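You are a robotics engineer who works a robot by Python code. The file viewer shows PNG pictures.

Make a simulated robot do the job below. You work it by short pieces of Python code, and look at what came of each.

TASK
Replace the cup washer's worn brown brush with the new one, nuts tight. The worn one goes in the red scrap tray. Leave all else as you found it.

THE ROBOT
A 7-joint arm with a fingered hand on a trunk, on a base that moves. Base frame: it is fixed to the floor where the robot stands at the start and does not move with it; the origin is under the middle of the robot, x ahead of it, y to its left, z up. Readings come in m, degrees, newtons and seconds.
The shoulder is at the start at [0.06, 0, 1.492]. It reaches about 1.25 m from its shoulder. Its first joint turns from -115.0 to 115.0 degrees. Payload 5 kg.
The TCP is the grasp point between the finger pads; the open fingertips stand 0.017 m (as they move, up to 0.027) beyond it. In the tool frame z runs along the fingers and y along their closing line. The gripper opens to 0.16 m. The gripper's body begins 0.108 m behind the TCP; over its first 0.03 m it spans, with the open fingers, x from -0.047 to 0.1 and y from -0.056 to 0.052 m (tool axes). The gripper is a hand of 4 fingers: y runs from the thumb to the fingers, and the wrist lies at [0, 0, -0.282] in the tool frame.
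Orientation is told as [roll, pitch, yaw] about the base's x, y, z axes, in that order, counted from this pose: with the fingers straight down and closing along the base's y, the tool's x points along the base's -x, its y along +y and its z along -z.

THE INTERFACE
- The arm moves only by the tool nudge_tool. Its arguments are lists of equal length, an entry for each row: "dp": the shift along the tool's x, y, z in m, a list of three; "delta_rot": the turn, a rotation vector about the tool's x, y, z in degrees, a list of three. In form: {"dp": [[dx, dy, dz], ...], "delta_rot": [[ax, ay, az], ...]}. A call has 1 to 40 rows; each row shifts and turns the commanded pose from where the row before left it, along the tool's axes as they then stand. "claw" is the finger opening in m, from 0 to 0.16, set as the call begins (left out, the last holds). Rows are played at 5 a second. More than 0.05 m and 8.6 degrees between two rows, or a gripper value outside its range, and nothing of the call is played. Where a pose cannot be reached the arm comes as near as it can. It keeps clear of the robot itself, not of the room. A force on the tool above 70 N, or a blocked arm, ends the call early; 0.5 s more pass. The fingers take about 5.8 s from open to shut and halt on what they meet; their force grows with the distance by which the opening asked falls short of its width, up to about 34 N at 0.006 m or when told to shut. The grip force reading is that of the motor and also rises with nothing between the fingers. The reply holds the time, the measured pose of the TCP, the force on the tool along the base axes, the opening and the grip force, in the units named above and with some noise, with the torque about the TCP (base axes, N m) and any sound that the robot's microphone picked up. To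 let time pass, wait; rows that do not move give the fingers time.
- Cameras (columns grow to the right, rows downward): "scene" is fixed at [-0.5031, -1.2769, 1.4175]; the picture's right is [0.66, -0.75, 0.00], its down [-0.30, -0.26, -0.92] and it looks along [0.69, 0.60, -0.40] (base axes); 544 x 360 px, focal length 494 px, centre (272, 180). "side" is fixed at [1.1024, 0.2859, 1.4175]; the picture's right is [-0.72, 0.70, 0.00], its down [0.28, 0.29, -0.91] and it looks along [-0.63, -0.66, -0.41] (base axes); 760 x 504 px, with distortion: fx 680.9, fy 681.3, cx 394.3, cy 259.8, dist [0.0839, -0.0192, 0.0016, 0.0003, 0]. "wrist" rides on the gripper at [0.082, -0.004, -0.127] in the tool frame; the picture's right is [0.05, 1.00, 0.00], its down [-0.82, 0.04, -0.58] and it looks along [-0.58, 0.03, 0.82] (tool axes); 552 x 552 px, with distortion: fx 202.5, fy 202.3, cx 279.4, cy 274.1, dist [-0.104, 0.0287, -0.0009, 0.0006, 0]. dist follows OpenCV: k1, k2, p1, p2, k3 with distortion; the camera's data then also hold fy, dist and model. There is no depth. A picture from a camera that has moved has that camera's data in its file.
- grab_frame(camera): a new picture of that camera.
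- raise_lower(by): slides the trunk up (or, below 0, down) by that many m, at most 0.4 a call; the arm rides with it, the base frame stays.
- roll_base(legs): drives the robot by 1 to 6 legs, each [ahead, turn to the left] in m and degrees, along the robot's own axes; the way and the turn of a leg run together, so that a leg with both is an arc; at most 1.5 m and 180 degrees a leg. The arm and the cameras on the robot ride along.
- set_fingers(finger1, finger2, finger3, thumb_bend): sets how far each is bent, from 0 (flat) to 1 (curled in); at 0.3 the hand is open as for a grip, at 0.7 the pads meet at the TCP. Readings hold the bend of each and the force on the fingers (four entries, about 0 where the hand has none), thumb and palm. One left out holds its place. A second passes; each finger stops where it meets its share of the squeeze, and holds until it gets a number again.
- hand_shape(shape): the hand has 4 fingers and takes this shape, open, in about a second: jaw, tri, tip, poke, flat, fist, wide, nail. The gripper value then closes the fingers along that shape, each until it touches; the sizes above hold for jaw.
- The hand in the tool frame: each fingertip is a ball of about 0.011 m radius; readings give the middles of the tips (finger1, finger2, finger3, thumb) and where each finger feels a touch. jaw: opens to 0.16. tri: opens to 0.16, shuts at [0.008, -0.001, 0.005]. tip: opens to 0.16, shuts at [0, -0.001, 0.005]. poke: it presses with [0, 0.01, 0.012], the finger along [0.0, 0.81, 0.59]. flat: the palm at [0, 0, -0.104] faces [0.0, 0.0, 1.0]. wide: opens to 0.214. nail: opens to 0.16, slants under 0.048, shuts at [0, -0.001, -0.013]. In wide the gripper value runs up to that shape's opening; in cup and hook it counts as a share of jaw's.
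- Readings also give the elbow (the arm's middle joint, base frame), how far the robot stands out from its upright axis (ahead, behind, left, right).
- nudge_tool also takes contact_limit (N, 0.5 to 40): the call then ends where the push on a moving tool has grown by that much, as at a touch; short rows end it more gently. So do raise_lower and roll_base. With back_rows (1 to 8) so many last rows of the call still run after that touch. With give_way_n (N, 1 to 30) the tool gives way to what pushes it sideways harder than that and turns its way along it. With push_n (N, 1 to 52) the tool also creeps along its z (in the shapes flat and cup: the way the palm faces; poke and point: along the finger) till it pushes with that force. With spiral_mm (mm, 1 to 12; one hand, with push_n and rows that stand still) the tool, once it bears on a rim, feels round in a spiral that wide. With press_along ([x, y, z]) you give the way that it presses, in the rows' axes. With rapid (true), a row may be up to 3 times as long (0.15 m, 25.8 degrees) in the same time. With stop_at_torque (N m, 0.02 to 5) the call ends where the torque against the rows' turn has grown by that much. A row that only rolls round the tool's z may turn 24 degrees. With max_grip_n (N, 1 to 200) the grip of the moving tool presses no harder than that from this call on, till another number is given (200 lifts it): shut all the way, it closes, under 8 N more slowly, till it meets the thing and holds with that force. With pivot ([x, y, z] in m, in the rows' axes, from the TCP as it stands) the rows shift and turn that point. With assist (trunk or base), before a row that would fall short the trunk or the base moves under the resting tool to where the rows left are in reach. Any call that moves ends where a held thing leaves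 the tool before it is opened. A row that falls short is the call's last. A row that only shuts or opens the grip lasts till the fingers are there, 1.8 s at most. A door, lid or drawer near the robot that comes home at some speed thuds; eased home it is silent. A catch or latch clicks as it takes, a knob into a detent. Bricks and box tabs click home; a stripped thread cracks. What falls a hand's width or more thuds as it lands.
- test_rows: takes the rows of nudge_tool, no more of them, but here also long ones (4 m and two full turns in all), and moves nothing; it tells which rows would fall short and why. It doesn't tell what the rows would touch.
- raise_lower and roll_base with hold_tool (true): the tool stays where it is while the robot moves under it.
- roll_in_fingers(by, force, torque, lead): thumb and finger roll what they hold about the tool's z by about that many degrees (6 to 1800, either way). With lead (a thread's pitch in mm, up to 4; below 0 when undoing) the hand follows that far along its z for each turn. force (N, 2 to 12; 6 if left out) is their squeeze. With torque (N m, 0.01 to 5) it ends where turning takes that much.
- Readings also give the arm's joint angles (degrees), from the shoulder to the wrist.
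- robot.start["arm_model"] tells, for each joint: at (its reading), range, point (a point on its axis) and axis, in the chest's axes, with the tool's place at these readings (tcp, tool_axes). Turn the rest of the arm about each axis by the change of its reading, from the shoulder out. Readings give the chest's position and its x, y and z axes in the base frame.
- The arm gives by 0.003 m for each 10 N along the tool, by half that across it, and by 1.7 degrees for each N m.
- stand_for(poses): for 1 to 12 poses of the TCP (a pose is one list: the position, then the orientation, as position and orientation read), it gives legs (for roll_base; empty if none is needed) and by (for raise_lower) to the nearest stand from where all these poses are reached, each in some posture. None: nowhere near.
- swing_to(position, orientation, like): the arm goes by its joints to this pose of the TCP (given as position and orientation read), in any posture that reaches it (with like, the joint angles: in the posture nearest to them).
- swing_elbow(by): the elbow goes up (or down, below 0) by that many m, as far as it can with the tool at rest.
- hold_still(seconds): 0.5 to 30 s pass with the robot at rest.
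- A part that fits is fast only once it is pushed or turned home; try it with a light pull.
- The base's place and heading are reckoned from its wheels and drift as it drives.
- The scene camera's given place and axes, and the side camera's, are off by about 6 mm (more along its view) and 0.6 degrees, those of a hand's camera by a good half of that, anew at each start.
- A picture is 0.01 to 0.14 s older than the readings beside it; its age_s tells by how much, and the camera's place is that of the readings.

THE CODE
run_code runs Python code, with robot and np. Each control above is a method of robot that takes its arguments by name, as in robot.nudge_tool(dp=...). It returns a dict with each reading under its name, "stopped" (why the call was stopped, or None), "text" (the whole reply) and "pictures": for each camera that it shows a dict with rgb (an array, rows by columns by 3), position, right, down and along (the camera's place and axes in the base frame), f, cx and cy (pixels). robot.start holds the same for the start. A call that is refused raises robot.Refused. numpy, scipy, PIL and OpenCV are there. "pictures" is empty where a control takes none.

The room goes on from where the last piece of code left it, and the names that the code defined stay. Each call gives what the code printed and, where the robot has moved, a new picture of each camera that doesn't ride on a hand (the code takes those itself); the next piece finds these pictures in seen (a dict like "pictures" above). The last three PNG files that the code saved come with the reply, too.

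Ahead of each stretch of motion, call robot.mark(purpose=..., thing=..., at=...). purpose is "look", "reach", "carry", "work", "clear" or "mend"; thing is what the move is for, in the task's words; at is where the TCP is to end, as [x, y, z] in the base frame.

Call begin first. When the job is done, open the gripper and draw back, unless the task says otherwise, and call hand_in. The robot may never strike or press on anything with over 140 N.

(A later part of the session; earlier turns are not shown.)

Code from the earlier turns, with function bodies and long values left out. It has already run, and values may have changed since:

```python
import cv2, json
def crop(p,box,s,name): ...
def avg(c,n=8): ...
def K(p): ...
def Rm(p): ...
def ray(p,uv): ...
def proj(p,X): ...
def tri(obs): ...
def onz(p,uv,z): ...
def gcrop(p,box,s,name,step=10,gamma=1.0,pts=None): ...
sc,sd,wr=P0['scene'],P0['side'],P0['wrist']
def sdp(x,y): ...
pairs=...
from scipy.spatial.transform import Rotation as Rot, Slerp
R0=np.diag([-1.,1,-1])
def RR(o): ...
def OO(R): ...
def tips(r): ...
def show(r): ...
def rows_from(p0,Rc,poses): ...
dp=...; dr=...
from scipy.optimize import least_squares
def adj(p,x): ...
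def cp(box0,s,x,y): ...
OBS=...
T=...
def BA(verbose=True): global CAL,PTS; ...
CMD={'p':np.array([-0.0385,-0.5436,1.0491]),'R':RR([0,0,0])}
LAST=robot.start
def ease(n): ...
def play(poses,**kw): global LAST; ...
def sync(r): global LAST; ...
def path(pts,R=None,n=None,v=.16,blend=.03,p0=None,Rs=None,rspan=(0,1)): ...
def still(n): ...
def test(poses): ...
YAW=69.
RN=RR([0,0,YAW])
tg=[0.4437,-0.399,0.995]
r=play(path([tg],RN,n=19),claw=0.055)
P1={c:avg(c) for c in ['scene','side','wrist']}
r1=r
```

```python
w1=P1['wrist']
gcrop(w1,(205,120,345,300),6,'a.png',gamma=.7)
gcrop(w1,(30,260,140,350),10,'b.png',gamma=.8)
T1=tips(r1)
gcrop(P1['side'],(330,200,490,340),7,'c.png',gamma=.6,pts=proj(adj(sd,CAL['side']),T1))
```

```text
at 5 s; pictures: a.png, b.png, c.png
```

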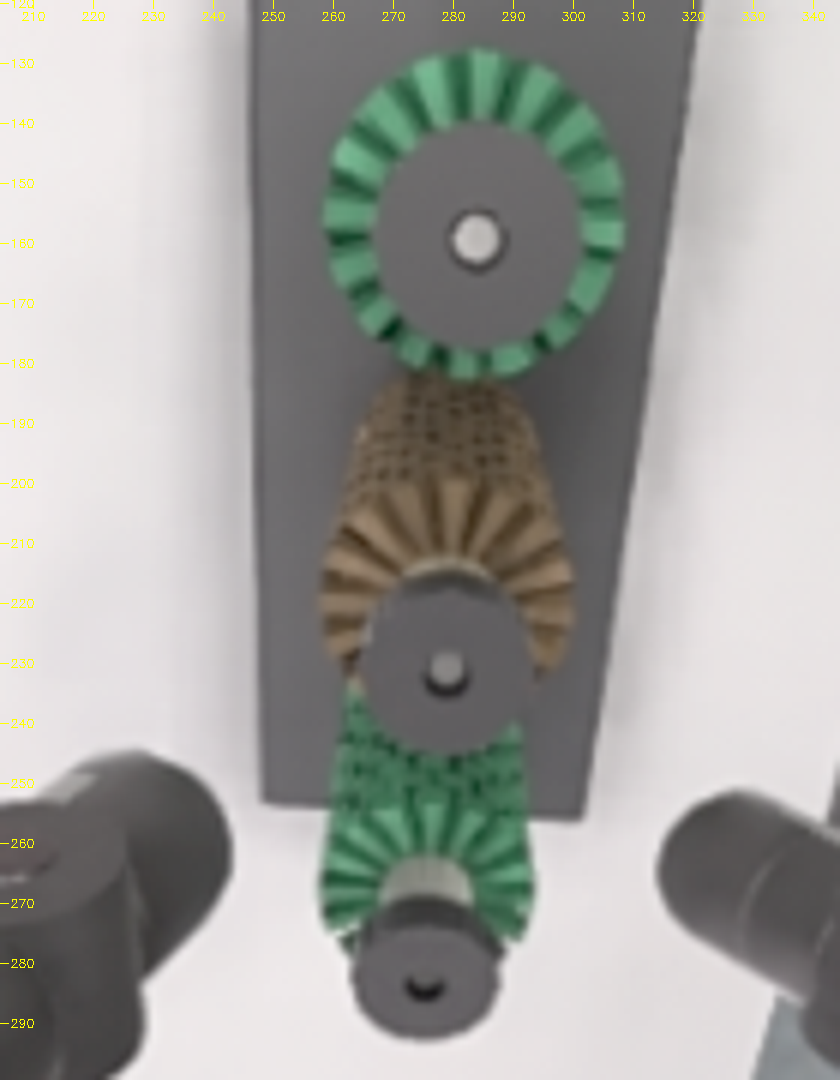

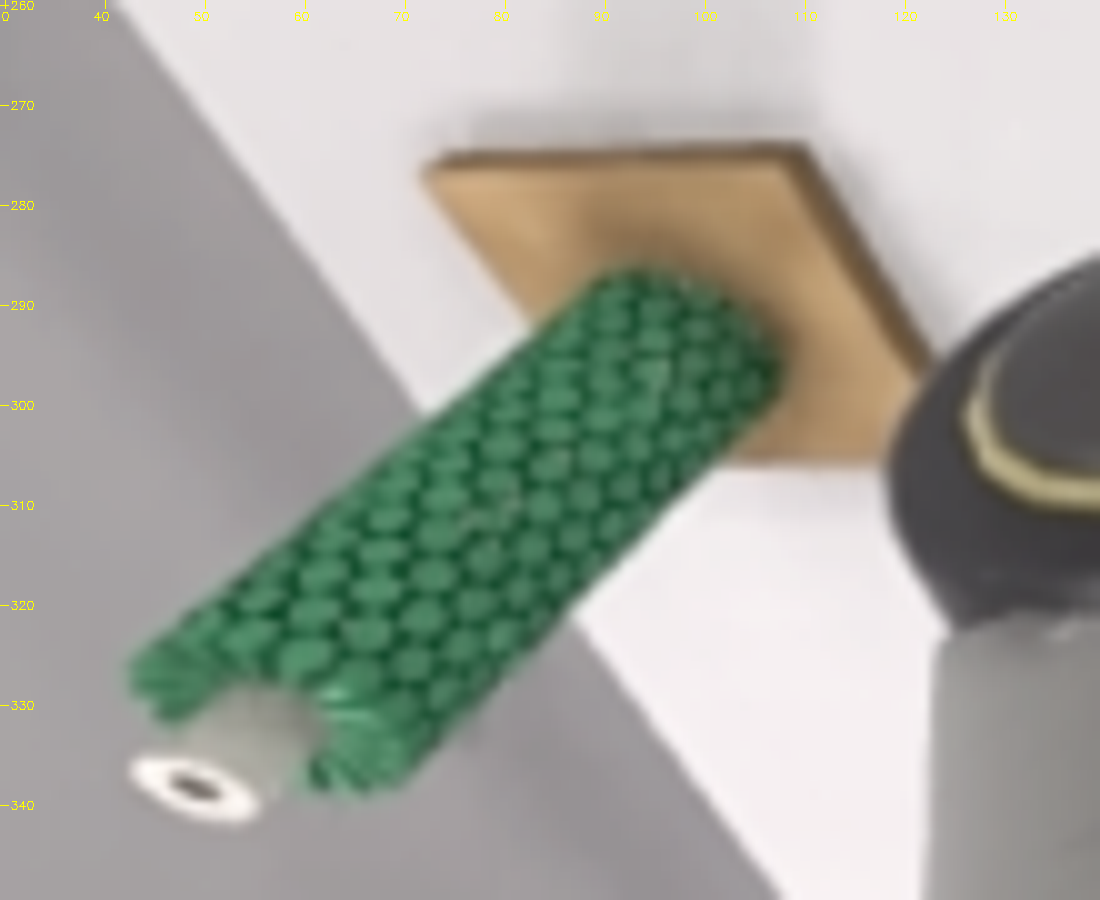

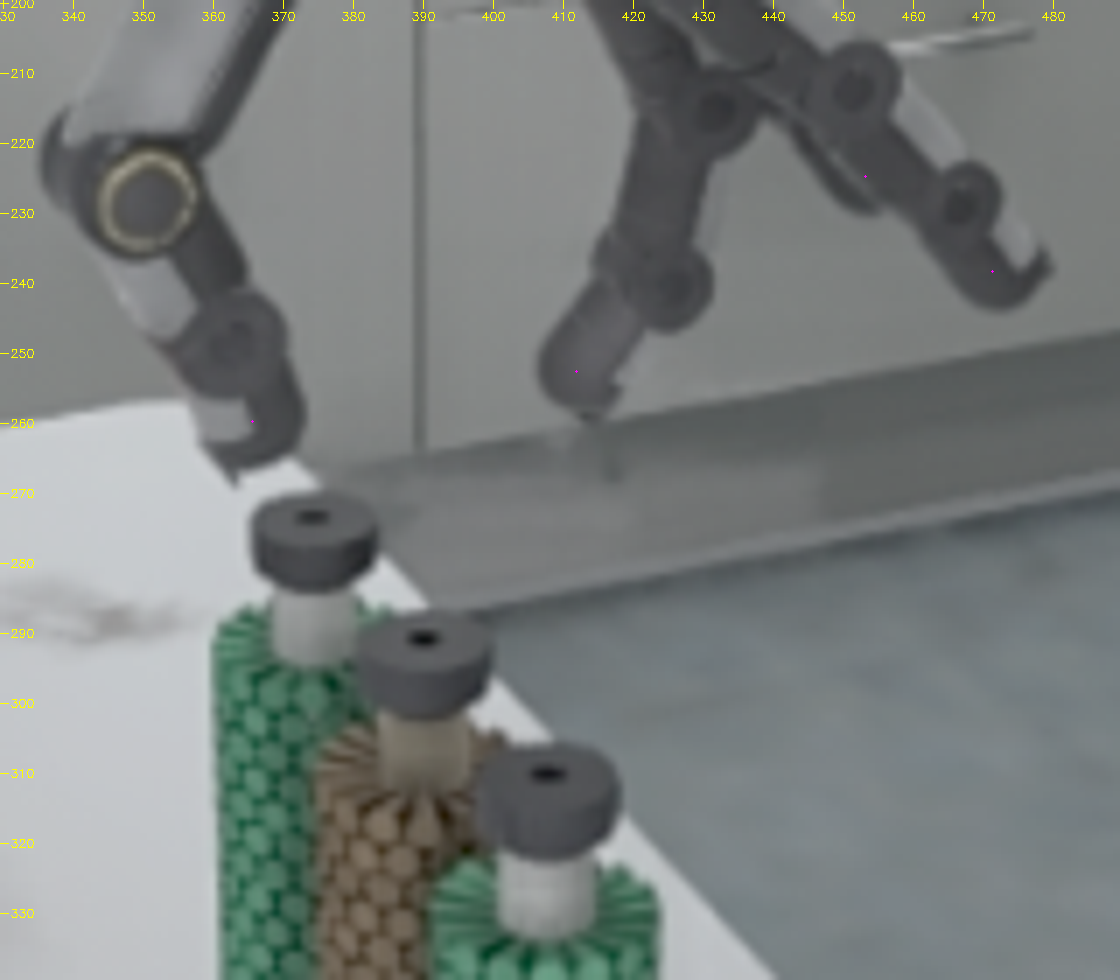

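```python
for k,xy in {'nutA':(477,240),'nutB':(447,673),'nutC':(425,983),'b2':(584,822)}.items(): OBS.append(('wrist',w1,k,cp((205,120),6,*xy),.4 if 'nut' in k else 1))
OBS.append(('wrist',w1,'new',cp((30,260),10,195,788),.4))
OBS.append(('wrist',w1,'b1',cp((0,0),2,494,217),1))
ft=np.array([[.03,.124,-.0148],[0,.0378,.006],[-.03,.124,-.0148],[0,-.0398,.004]])
# tool pose from the averaged camera pose
def camtool():
    R=RR([0,0,0]); return R.T@(wr['position']-np.array([-0.0385,-0.5436,1.0491]))
print(camtool(), RN.T@(w1['position']-np.array(r1['position'])), w1['position'])
T1=np.array([0.4445,-0.3988,0.9954])+ft@RN.T
OBS.append(('wrist',w1,T1[1],cp((205,120),6,737,868),.8)); OBS.append(('wrist',w1,T1[3],cp((205,120),6,134,849),.8))
for t,xy in zip(T1[1:],[(578,371),(997,273),(256,420)]): OBS.append(('side',sd,t,cp((330,200),7,*xy),.6))
BA()
gcrop(P1['scene'],(200,100,300,170),11,'a.png',gamma=.6,pts=proj(adj(sc,CAL['scene']),T1))
def circ(c,r,n=60): 
    t=np.linspace(0,2*np.pi,n,endpoint=False); return np.array(c)+r*np.c_[np.cos(t),np.sin(t),0*t]
Z=np.array([0,0,1.])
M=np.vstack([np.vstack([circ(PTS[k],.015),circ(PTS[k]-.011*Z,.015),circ(PTS[k]-.034*Z,.01),circ(PTS[k]-.034*Z,.024)]) for k in ['nutA','nutB','nutC']])
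gcrop(sd,(350,260,435,350),12,'b.png',gamma=.6,pts=proj(adj(sd,CAL['side']),M))
gcrop(w1,(205,120,345,300),6,'c.png',gamma=.7,pts=proj(adj(w1,CAL['wrist']),M))
```

```text
[ 0.08   -0.0041 -0.1273] [ 0.08140504 -0.00446984 -0.1267    ] [ 0.4199 -0.4762  1.1224]
scene [-0.0069 -0.0012 -0.0008  0.8298 -0.3052  0.3742]
side [-0.0003 -0.      0.0007  0.4359 -0.1642 -0.0595]
wrist [ 0.0001 -0.0013 -0.003   0.1079 -0.1256  0.4034]
b1 [ 0.4522 -0.5273  0.7722] [0.0014 0.0013 0.002 ]
b2 [ 0.4386 -0.2696  0.7725] [0.0015 0.0015 0.0017]
new [ 0.9488 -0.3179  0.903 ] [0.0021 0.0015 0.0018]
nutA [ 0.4206 -0.4615  0.9309] [0.0005 0.0006 0.0008]
nutB [ 0.4449 -0.3988  0.9305] [0.0005 0.0006 0.0007]
nutC [ 0.4693 -0.336   0.9305] [0.0006 0.0006 0.0007]
stain [ 0.2675 -0.7322  0.7516] [0.0037 0.0032 0.0036]
tray1 [ 0.4316 -0.6007  0.7996] [0.0027 0.0029 0.0022]
tray2 [ 0.5613 -0.6494  0.7971] [0.0027 0.0031 0.0024]
tray3 [ 0.4804 -0.8503  0.8017] [0.003  0.003  0.0026]
tray4 [ 0.3528 -0.8     0.7997] [0.0029 0.0029 0.0024]
rms 0.47329943865418994 [('wrist', array([-0.0385, -0.6366,  1.0451]), array([-2.6,  0.3]))]
at 5 s; pictures: a.png, b.png, c.png
```

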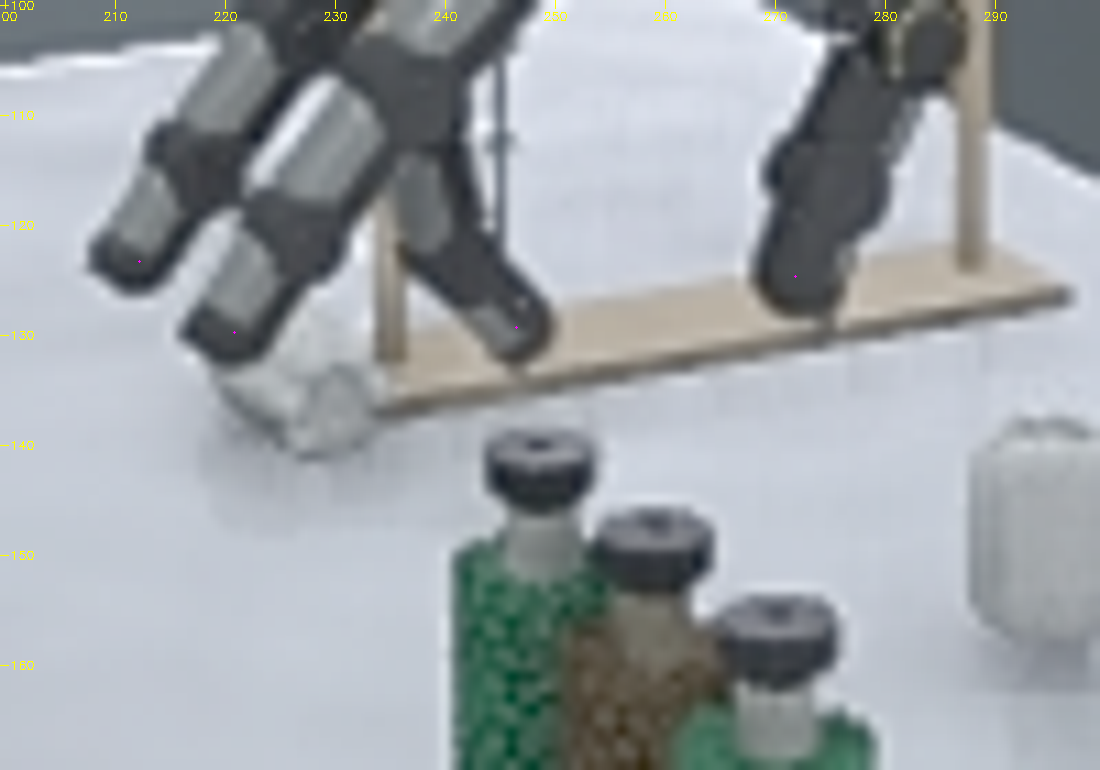

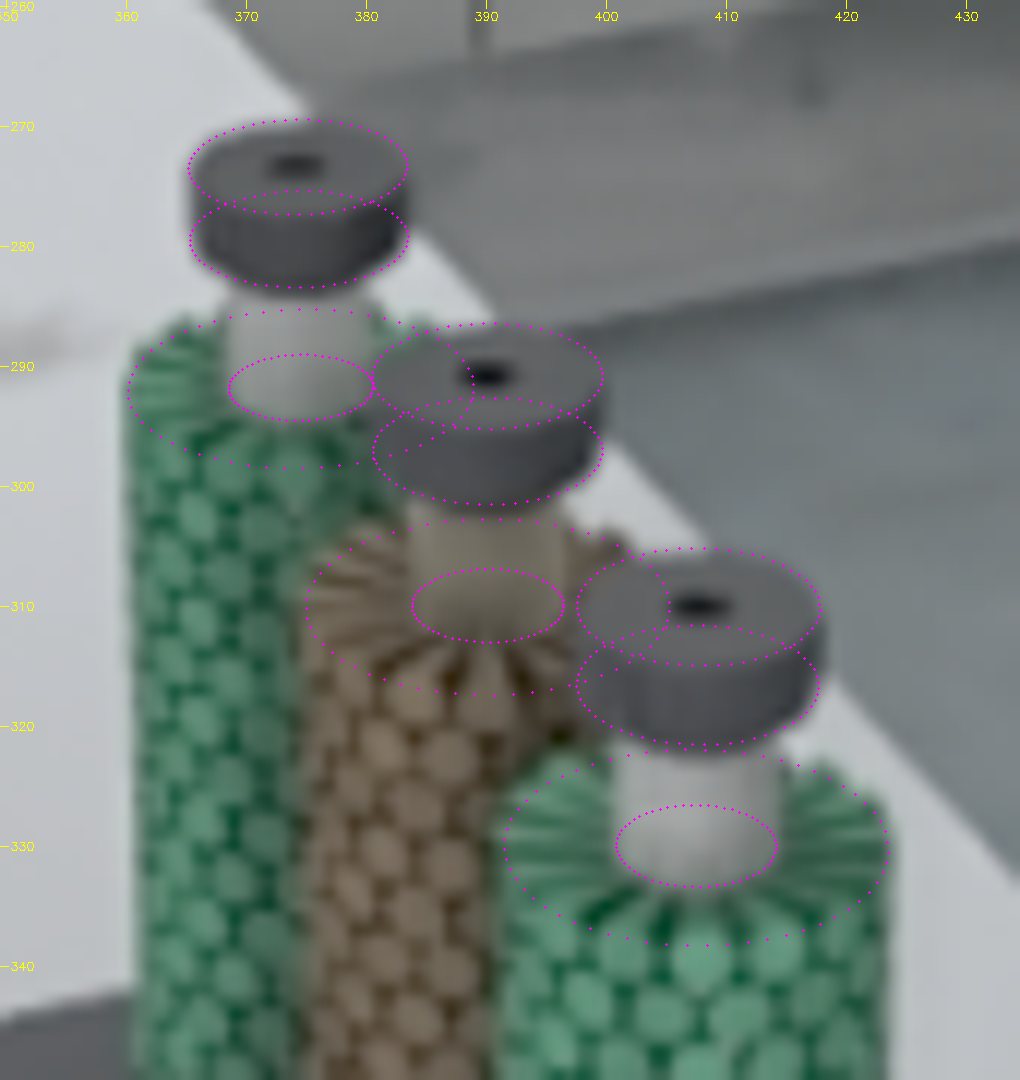

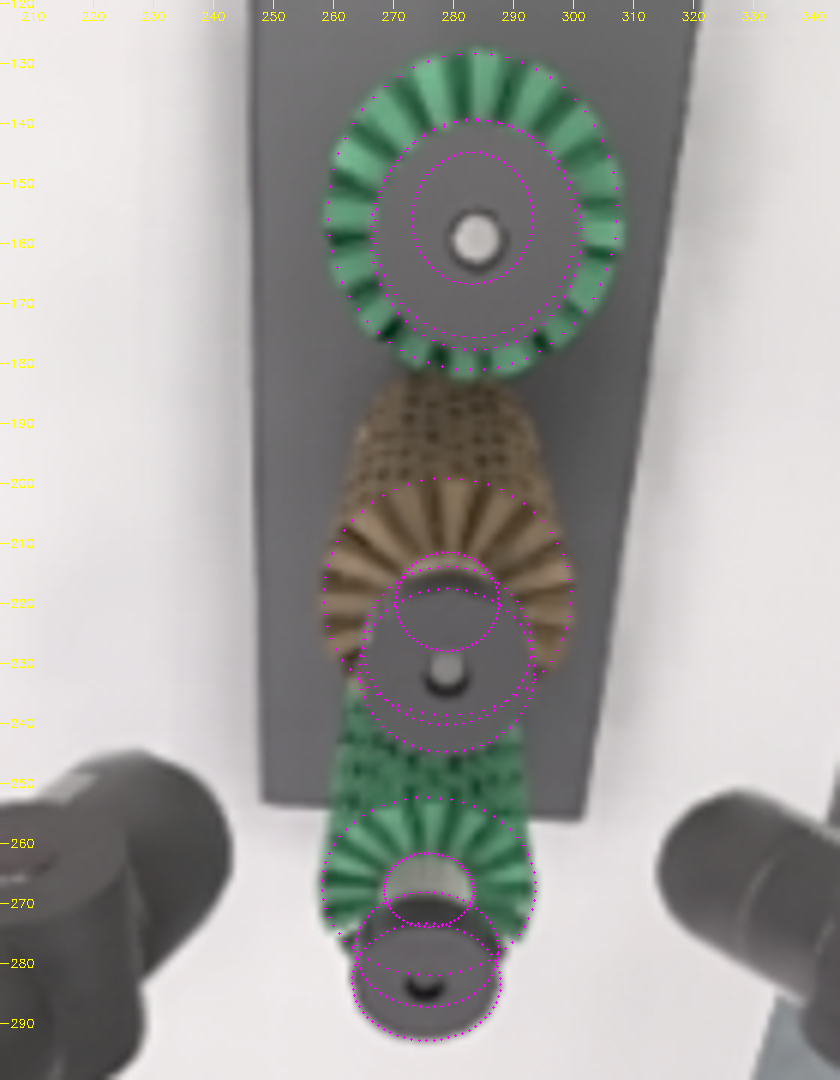

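```python
NB=PTS['nutB'].copy()
robot.mark(purpose='reach',thing='nut of the worn brown brush',at=NB.round(4).tolist())
r=play(path([NB+[-.0003,0,0]],RN,n=6),claw=0.04); r2=r
P2={c:avg(c) for c in ['side','wrist']}; w2=P2['wrist']
print(r['fingertips'],w2['position'])
gcrop(w2,(205,130,345,340),5,'a.png',gamma=.7,pts=proj(adj(w2,CAL['wrist']),M))
gcrop(P2['side'],(345,255,435,345),11,'b.png',gamma=.6,pts=proj(adj(sd,CAL['side']),tips(r)))
```

```text
{'stopped': None, 'time': 6.8, 'position': [0.4453, -0.3998, 0.9298], 'orientation': [0.1, 0.0, 68.8], 'force': [0.2, -0.3, -0.2], 'torque': [0.02, 0.03, 0.02], 'width': 0.0393, 'gripper_force': 0.1, 'finger forces': [0.0, 0.0, 0.1, 0.1, 0.1, 0.0], 'joint angles': [38.3, 64.9, -8.6, 110.2, 55.9, 9.3, 103.5]}
[[0.0299, 0.1253, -0.0146], [0.0003, 0.0302, 0.0055], [-0.0302, 0.1246, -0.0145], [-0.0006, -0.0331, 0.0037]] [ 0.4224 -0.4767  1.0584]
at 7 s; pictures: scene, side, a.png, b.png
```

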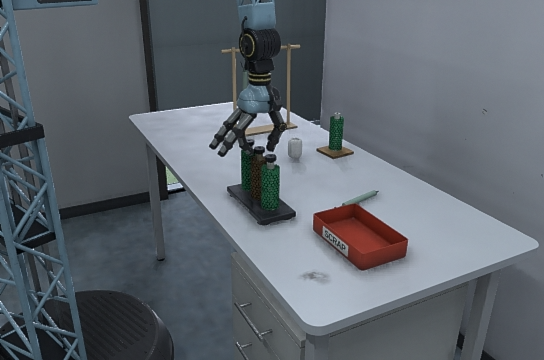

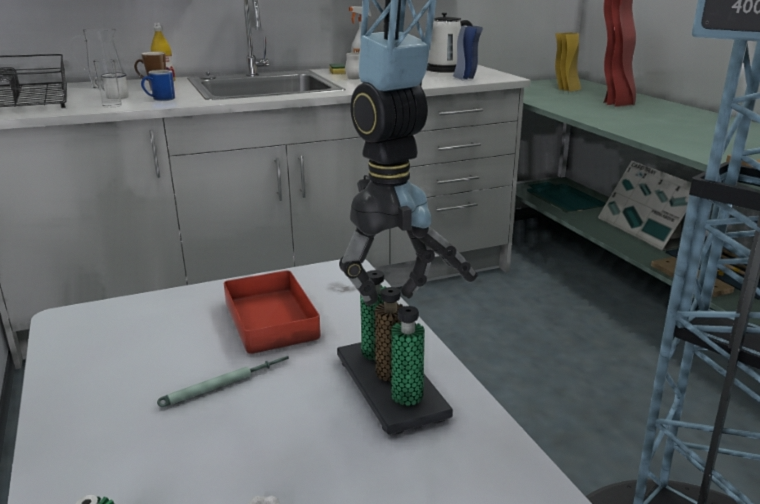

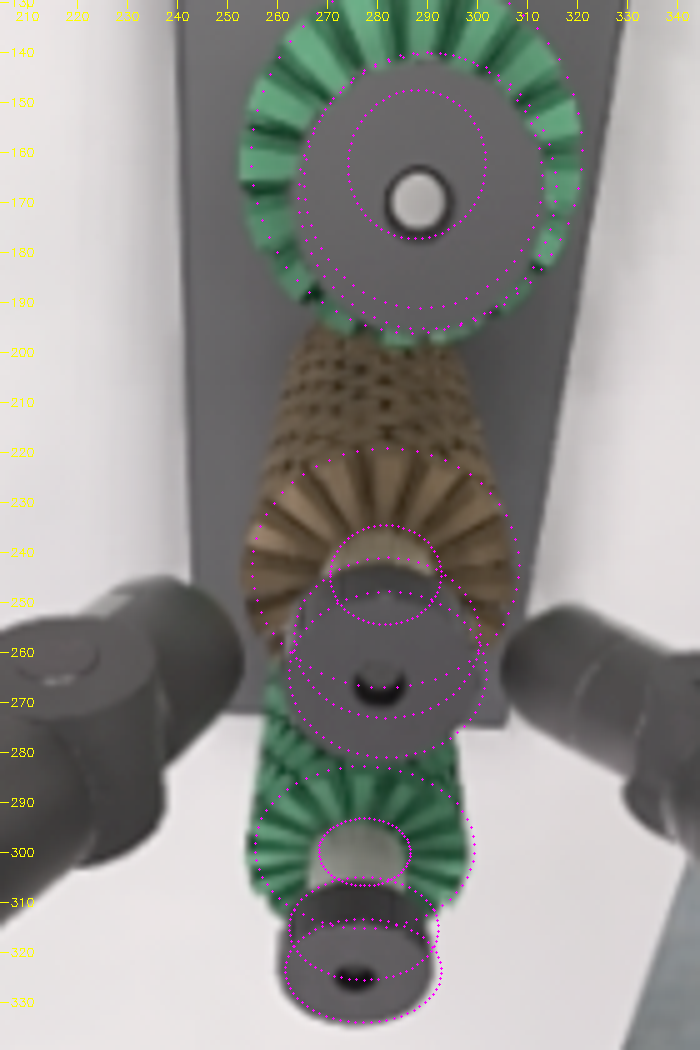

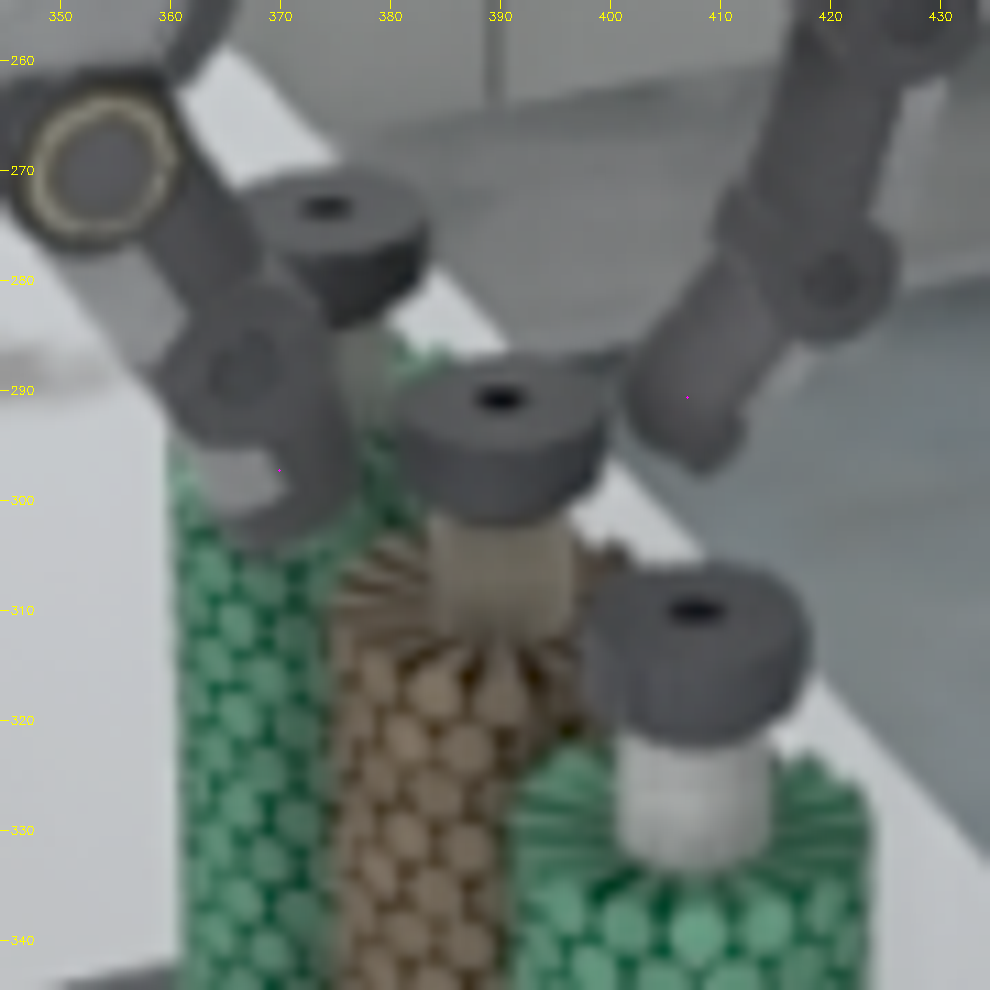

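```python
robot.mark(purpose='work',thing='nut of the worn brown brush',at=(NB+[0,0,.01]).round(4).tolist())
r=robot.roll_in_fingers(by=-360,force=10,lead=-1.25); print(r['text']); sync(r)
def look(extra=None,n=6):
    global PP
    PP={c:avg(c,n) for c in ['side','wrist']}
    gcrop(PP['wrist'],(205,180,355,340),6,'a.png',gamma=.7,pts=None if extra is None else proj(adj(PP['wrist'],CAL['wrist']),extra))
    gcrop(PP['side'],(345,255,435,345),11,'b.png',gamma=.6,pts=None if extra is None else proj(adj(sd,CAL['side']),extra))
look(circ(NB,.015))
```

```text
time: 30.8
position: [0.4447, -0.3992, 0.9351]
orientation: [0.1, 0.1, -110.9]
force: [0.2, -0.7, -0.5]
mean force: [0.02, 0.26, -0.1]
torque: [0.01, -0.03, 0.0]
width: 0.0323
gripper_force: 0.0
shape: tip
bend: [0.04, 0.62, 0.06, 0.61]
finger forces: [0.1, 0.0, 0.1, 0.0, 0.0, 0.0]
fingertips: [[0.03, 0.1208, -0.0113], [-0.0001, 0.026, 0.0077], [-0.0306, 0.1183, -0.0094], [0.0009, -0.0288, 0.004]]
joint angles: [48.4, 64.1, 2.6, 110.6, -22.6, 5.7, -3.8]
elbow: [0.3726, -0.35, 1.6723]
trunk travel left (down, up): [-0.846, 0.144]
robot x, y, heading: [0.0015, 0.0008, 0.1]
stands out: [0.586, 0.31, 0.35, 0.484]
chest position: [-0.0005, 0.0001, 1.4908]
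chest axes: [[1.0, 0.0, -0.0001], [0.0, 1.0, 0.0002], [0.0001, -0.0002, 1.0]]
fingers rolled: -360.0
strokes: 3
at 31 s; pictures: scene, side, a.png, b.png
```

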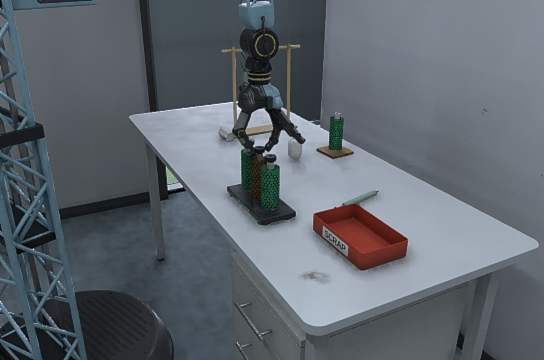

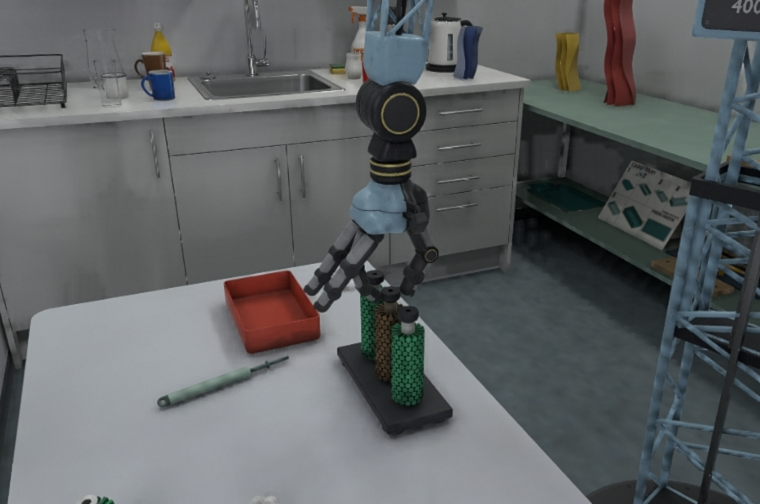

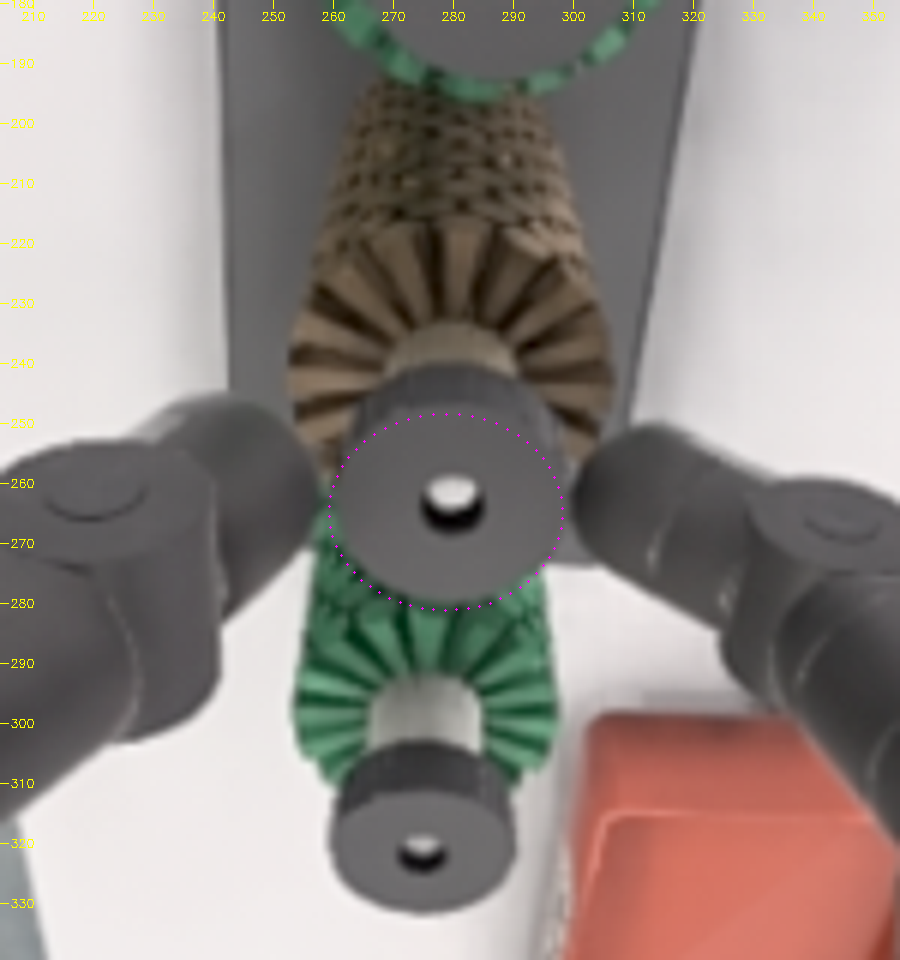

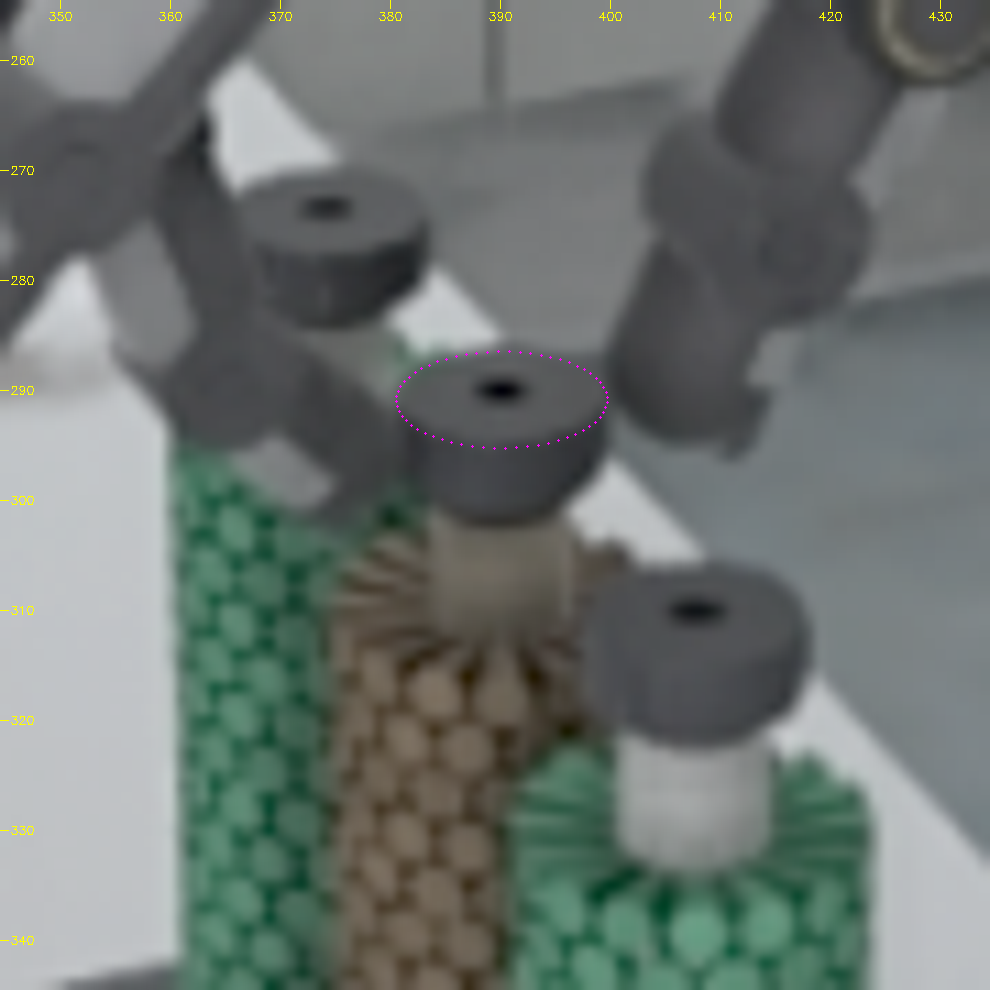

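```python
def hole(p,uv,w=4,h=2.6):
    g=p['rgb'].astype(float).mean(2); u,v=uv
    G=cv2.resize(g[int(v)-8:int(v)+9,int(u)-8:int(u)+9],None,fx=10,fy=10,interpolation=cv2.INTER_CUBIC)
    yy,xx=np.mgrid[:170,:170]; U=int(u)-8+(xx+.5)/10-.5; V=int(v)-8+(yy+.5)/10-.5
    for _ in range(5):
        m=((U-u)/w)**2+((V-v)/h)**2<1
        bg=np.percentile(G[m],80); W=np.clip(bg-G-.25*(bg-G[m].min()),0,None)*m
        u,v=(W*U).sum()/W.sum(),(W*V).sum()/W.sum()
    return np.array([u,v])
sdc=adj(sd,CAL['side'])
for k in ['nutA','nutB','nutC']:
    uv=proj(sdc,PTS[k])[0]; print(k,[hole(p,uv).round(2) for p in [sd,P1['side'],P2['side'],PP['side']]], (proj(sdc,PTS[k]+.001*Z)[0]-uv).round(3))
w3=PP['wrist']
for k,xy in {'nutA':(419,202),'nutB':(380,684),'nutC':(355,976)}.items(): OBS.append(('wrist',w2,k,cp((205,130),5,*xy),.8))
OBS.append(('wrist',w3,'nutA',cp((205,180),6,422,852),.8))
OBS.append(('wrist',w3,'nutB1',cp((205,180),6,453,505),.8)); OBS.append(('side',sd,'nutB1',hole(PP['side'],proj(sdc,NB)[0]),.3))
BA()
print(w3['position'], w3['position']-RR(r['orientation'])@np.array([.081,-.0042,-.127]))
gcrop(w3,(0,0,552,552),2,'a.png',step=50)
```

```text
nutA [array([374.24, 273.39]), array([374.2 , 273.42]), array([374.27, 273.42]), array([374.26, 273.43])] [-0.007 -0.548]
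nutB [array([390.06, 290.8 ]), array([390.08, 290.8 ]), array([390.07, 290.82]), array([390.09, 290.05])] [-0.001 -0.57 ]
nutC [array([407.8 , 310.11]), array([407.77, 310.13]), array([407.76, 310.08]), array([407.79, 310.1 ])] [ 0.005 -0.595]
scene [-0.0067 -0.0009 -0.0008  0.8074 -0.2936  0.4046]
side [ 0.     -0.0009 -0.0016  0.5015 -0.1478 -0.0046]
wrist [ 0.0007 -0.0012 -0.0024  0.1977  0.0032  0.6355]
b1 [ 0.4533 -0.5265  0.772 ] [0.0014 0.0012 0.0019]
b2 [ 0.4391 -0.2689  0.7722] [0.0015 0.0015 0.0017]
new [ 0.9505 -0.3157  0.9043] [0.0019 0.0014 0.0017]
nutA [ 0.4213 -0.4608  0.9306] [0.0004 0.0005 0.0007]
nutB [ 0.4455 -0.3981  0.9305] [0.0004 0.0005 0.0007]
nutB1 [ 0.4469 -0.3966  0.9329] [0.0008 0.001  0.0012]
nutC [ 0.4698 -0.3353  0.9304] [0.0005 0.0006 0.0007]
stain [ 0.2687 -0.732   0.7517] [0.0037 0.0032 0.0035]
tray1 [ 0.4325 -0.5999  0.7993] [0.0027 0.0028 0.0021]
tray2 [ 0.5624 -0.6486  0.7968] [0.0026 0.003  0.0024]
tray3 [ 0.4817 -0.8496  0.8012] [0.0029 0.0029 0.0025]
tray4 [ 0.3539 -0.7994  0.7992] [0.0029 0.0028 0.0023]
rms 0.5656334625939128 [('wrist', array([-0.0385, -0.6366,  1.0451]), array([-2.9, -0.4]))]
[ 0.4701 -0.3207  1.06  ] [ 0.44541406 -0.39774076  0.93286635]
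at 31 s; pictures: a.png
```

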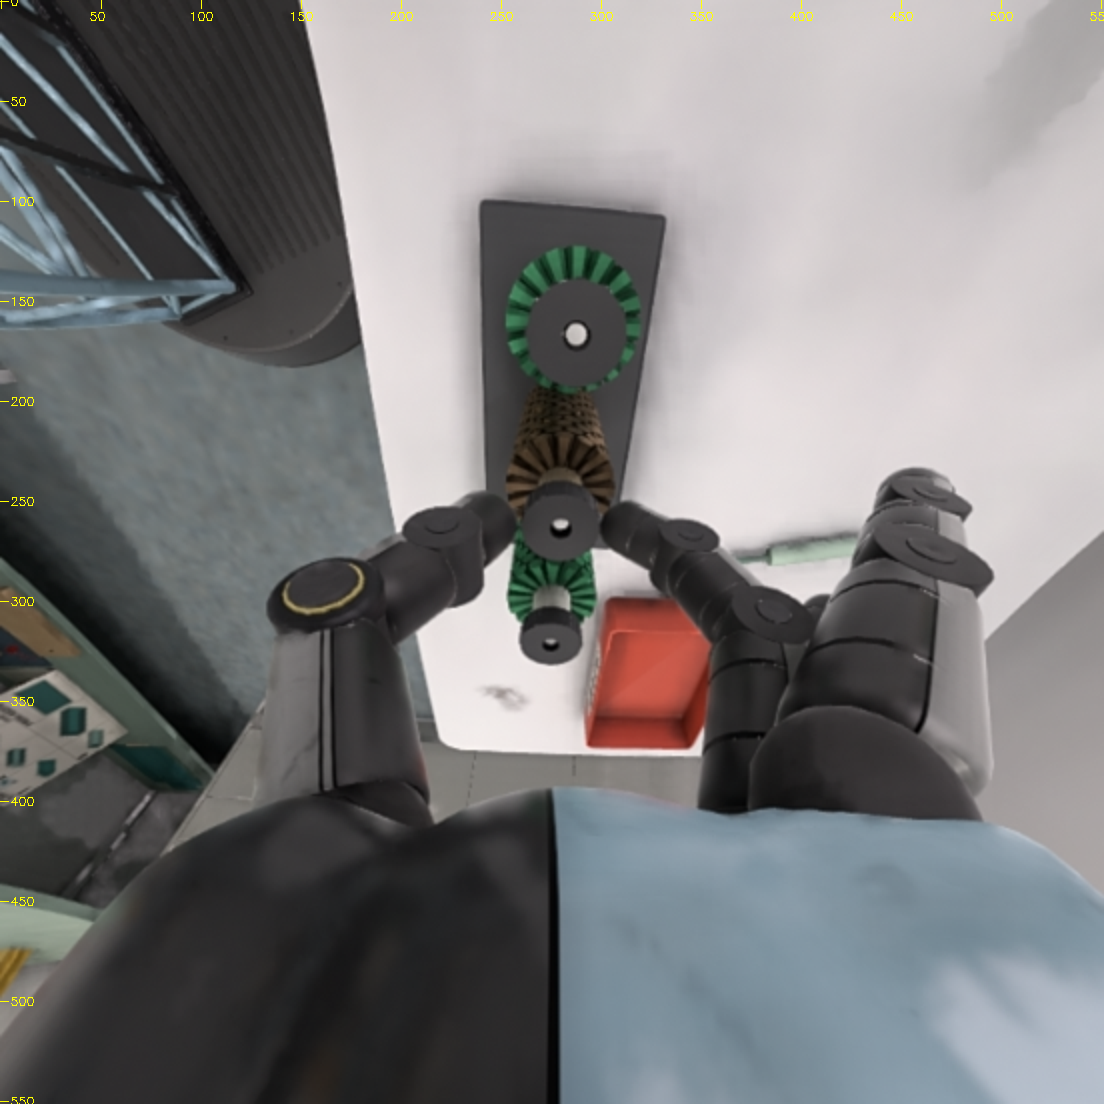

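```python
OBS=[o for o in OBS if not(isinstance(o[2],str) and o[2]=='nutB1')]; BA(False); sdc=adj(sd,CAL['side'])
H0={k:hole(sd,proj(sdc,PTS[k])[0]) for k in ['nutA','nutB','nutC']}
r=robot.nudge_tool(dp=[[0,0,.0025]],delta_rot=[[0,0,0]]); show(r)
r=robot.roll_in_fingers(by=-1800,force=8,lead=-1.25); print(r['text']); sync(r)
look(circ(NB,.015))
h=hole(PP['side'],proj(sdc,NB+.006*Z)[0]); print(h,(H0['nutB'][1]-h[1])/.57)
```

```text
{'stopped': None, 'time': 31.4, 'position': [0.4445, -0.3995, 0.9302], 'orientation': [0.1, 0.1, -110.9], 'force': [0.3, -0.4, -0.2], 'torque': [0.0, 0.02, -0.01], 'width': 0.0324, 'gripper_force': 0.0, 'finger forces': [0.1, 0.0, 0.0, 0.0, 0.0, 0.0], 'joint angles': [48.4, 64.4, 2.5, 110.4, -22.6, 5.6, -3.9]}
time: 93.3
position: [0.445, -0.3987, 0.9336]
orientation: [0.6, -0.3, 79.8]
force: [-0.8, 0.1, -0.4]
mean force: [-0.05, 0.47, -0.01]
torque: [0.04, 0.0, -0.03]
width: 0.0327
gripper_force: 0.0
shape: tip
bend: [0.04, 0.61, 0.04, 0.62]
finger forces: [0.0, 0.1, 0.0, 0.1, 0.0, 0.0]
fingertips: [[0.0301, 0.1223, -0.0119], [-0.0002, 0.0279, 0.0074], [-0.0302, 0.1221, -0.0117], [-0.0001, -0.0297, 0.0052]]
joint angles: [65.2, 67.6, 22.1, 110.2, -78.5, 21.2, -148.3]
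elbow: [0.2751, -0.4212, 1.6448]
trunk travel left (down, up): [-0.846, 0.144]
robot x, y, heading: [0.0015, 0.0008, 0.1]
stands out: [0.529, 0.31, 0.35, 0.513]
chest position: [-0.0005, -0.0, 1.4908]
chest axes: [[1.0, 0.0, -0.0001], [0.0, 1.0, 0.0002], [0.0001, -0.0002, 1.0]]
fingers rolled: -910.0
strokes: 6
[390.12526474 288.29730014] 4.386118206693518
at 93 s; pictures: scene, side, a.png, b.png
```

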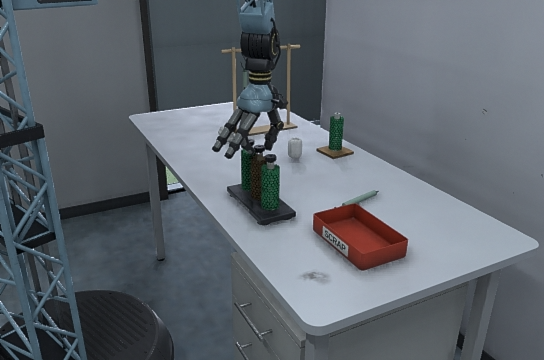

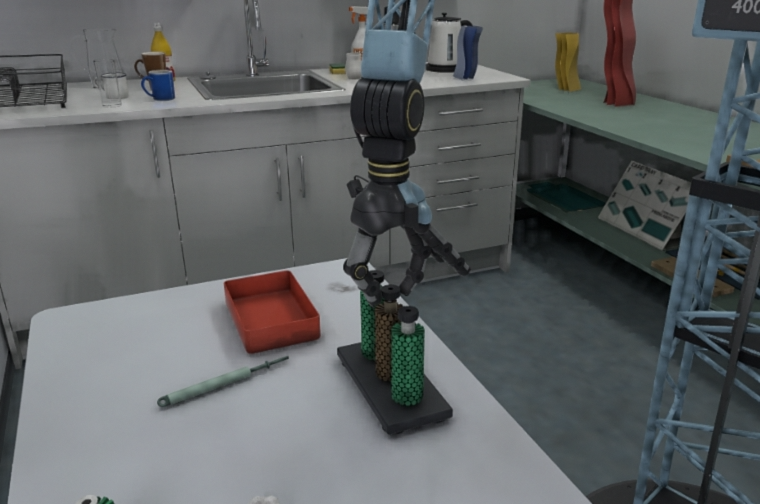

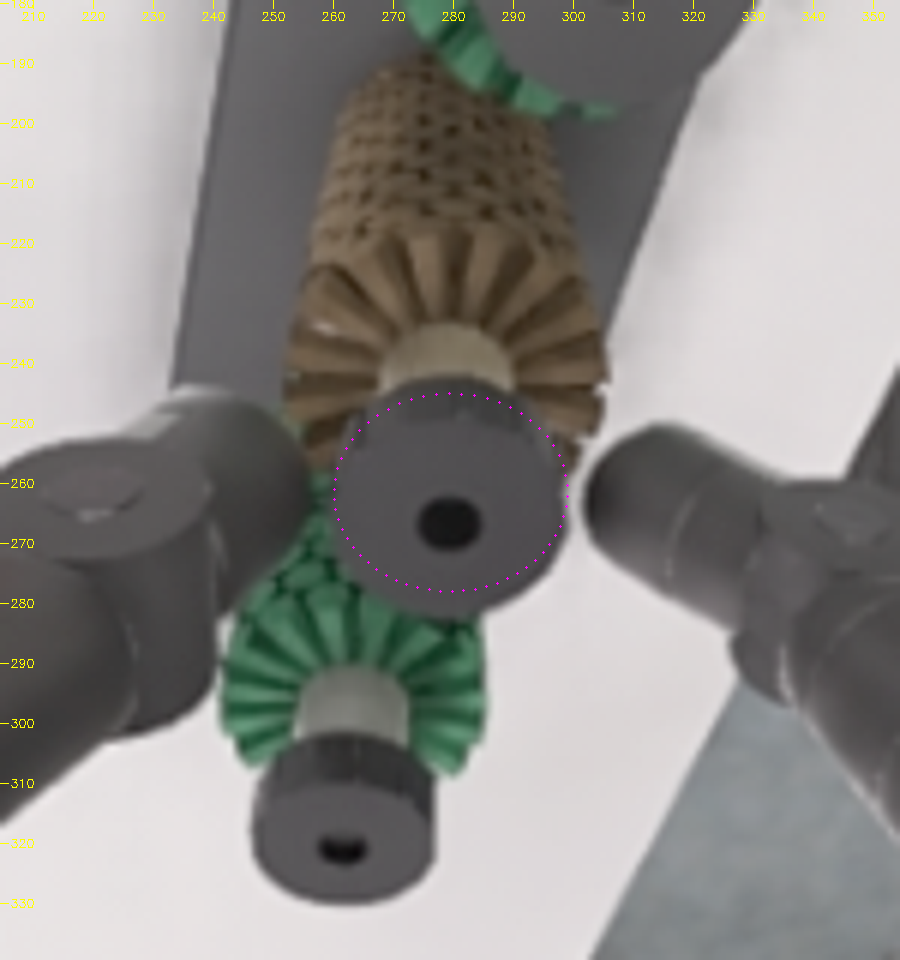

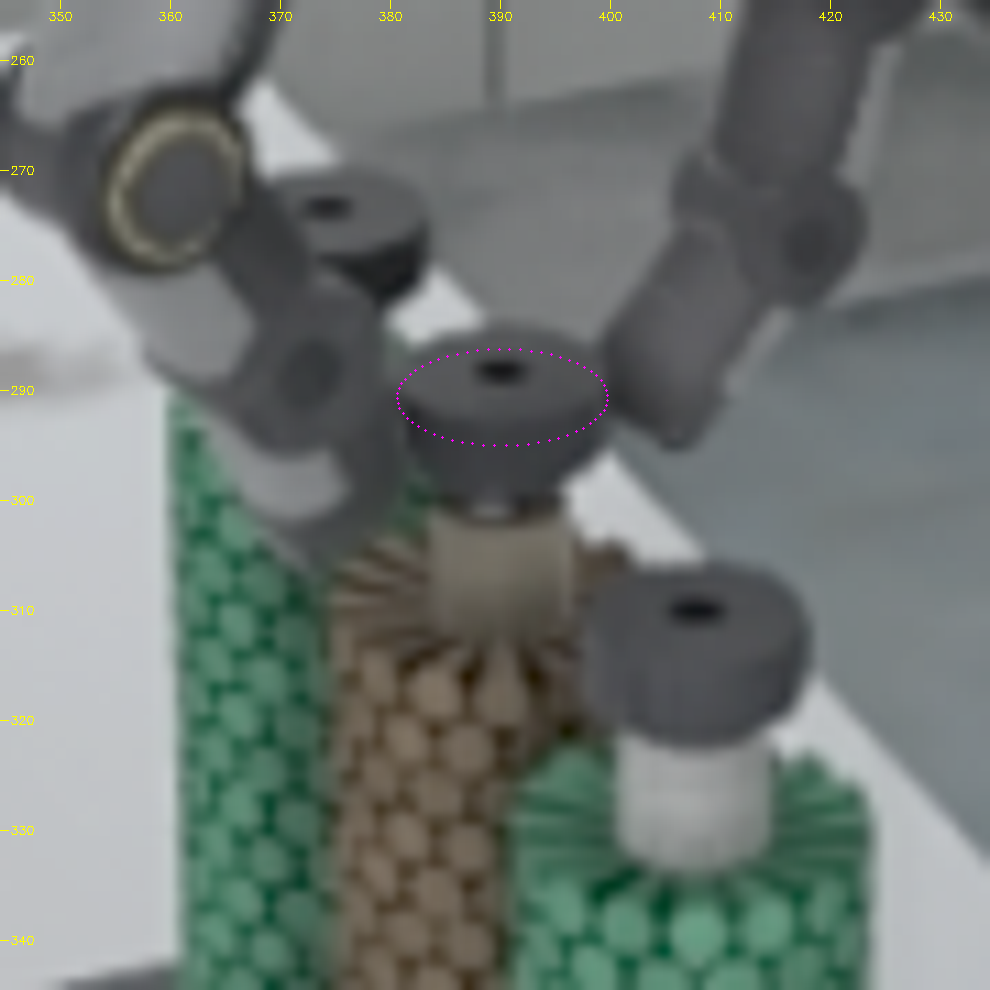

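```python
s3=avg('side',24); c3=avg('scene',24)
gcrop(s3,(370,275,425,330),18,'a.png',gamma=.55)
gcrop(c3,(240,133,280,173),24,'b.png',gamma=.55)
gcrop(avg('wrist',16),(255,220,305,290),14,'c.png',gamma=.55)
```

```text
at 93 s; pictures: a.png, b.png, c.png
```

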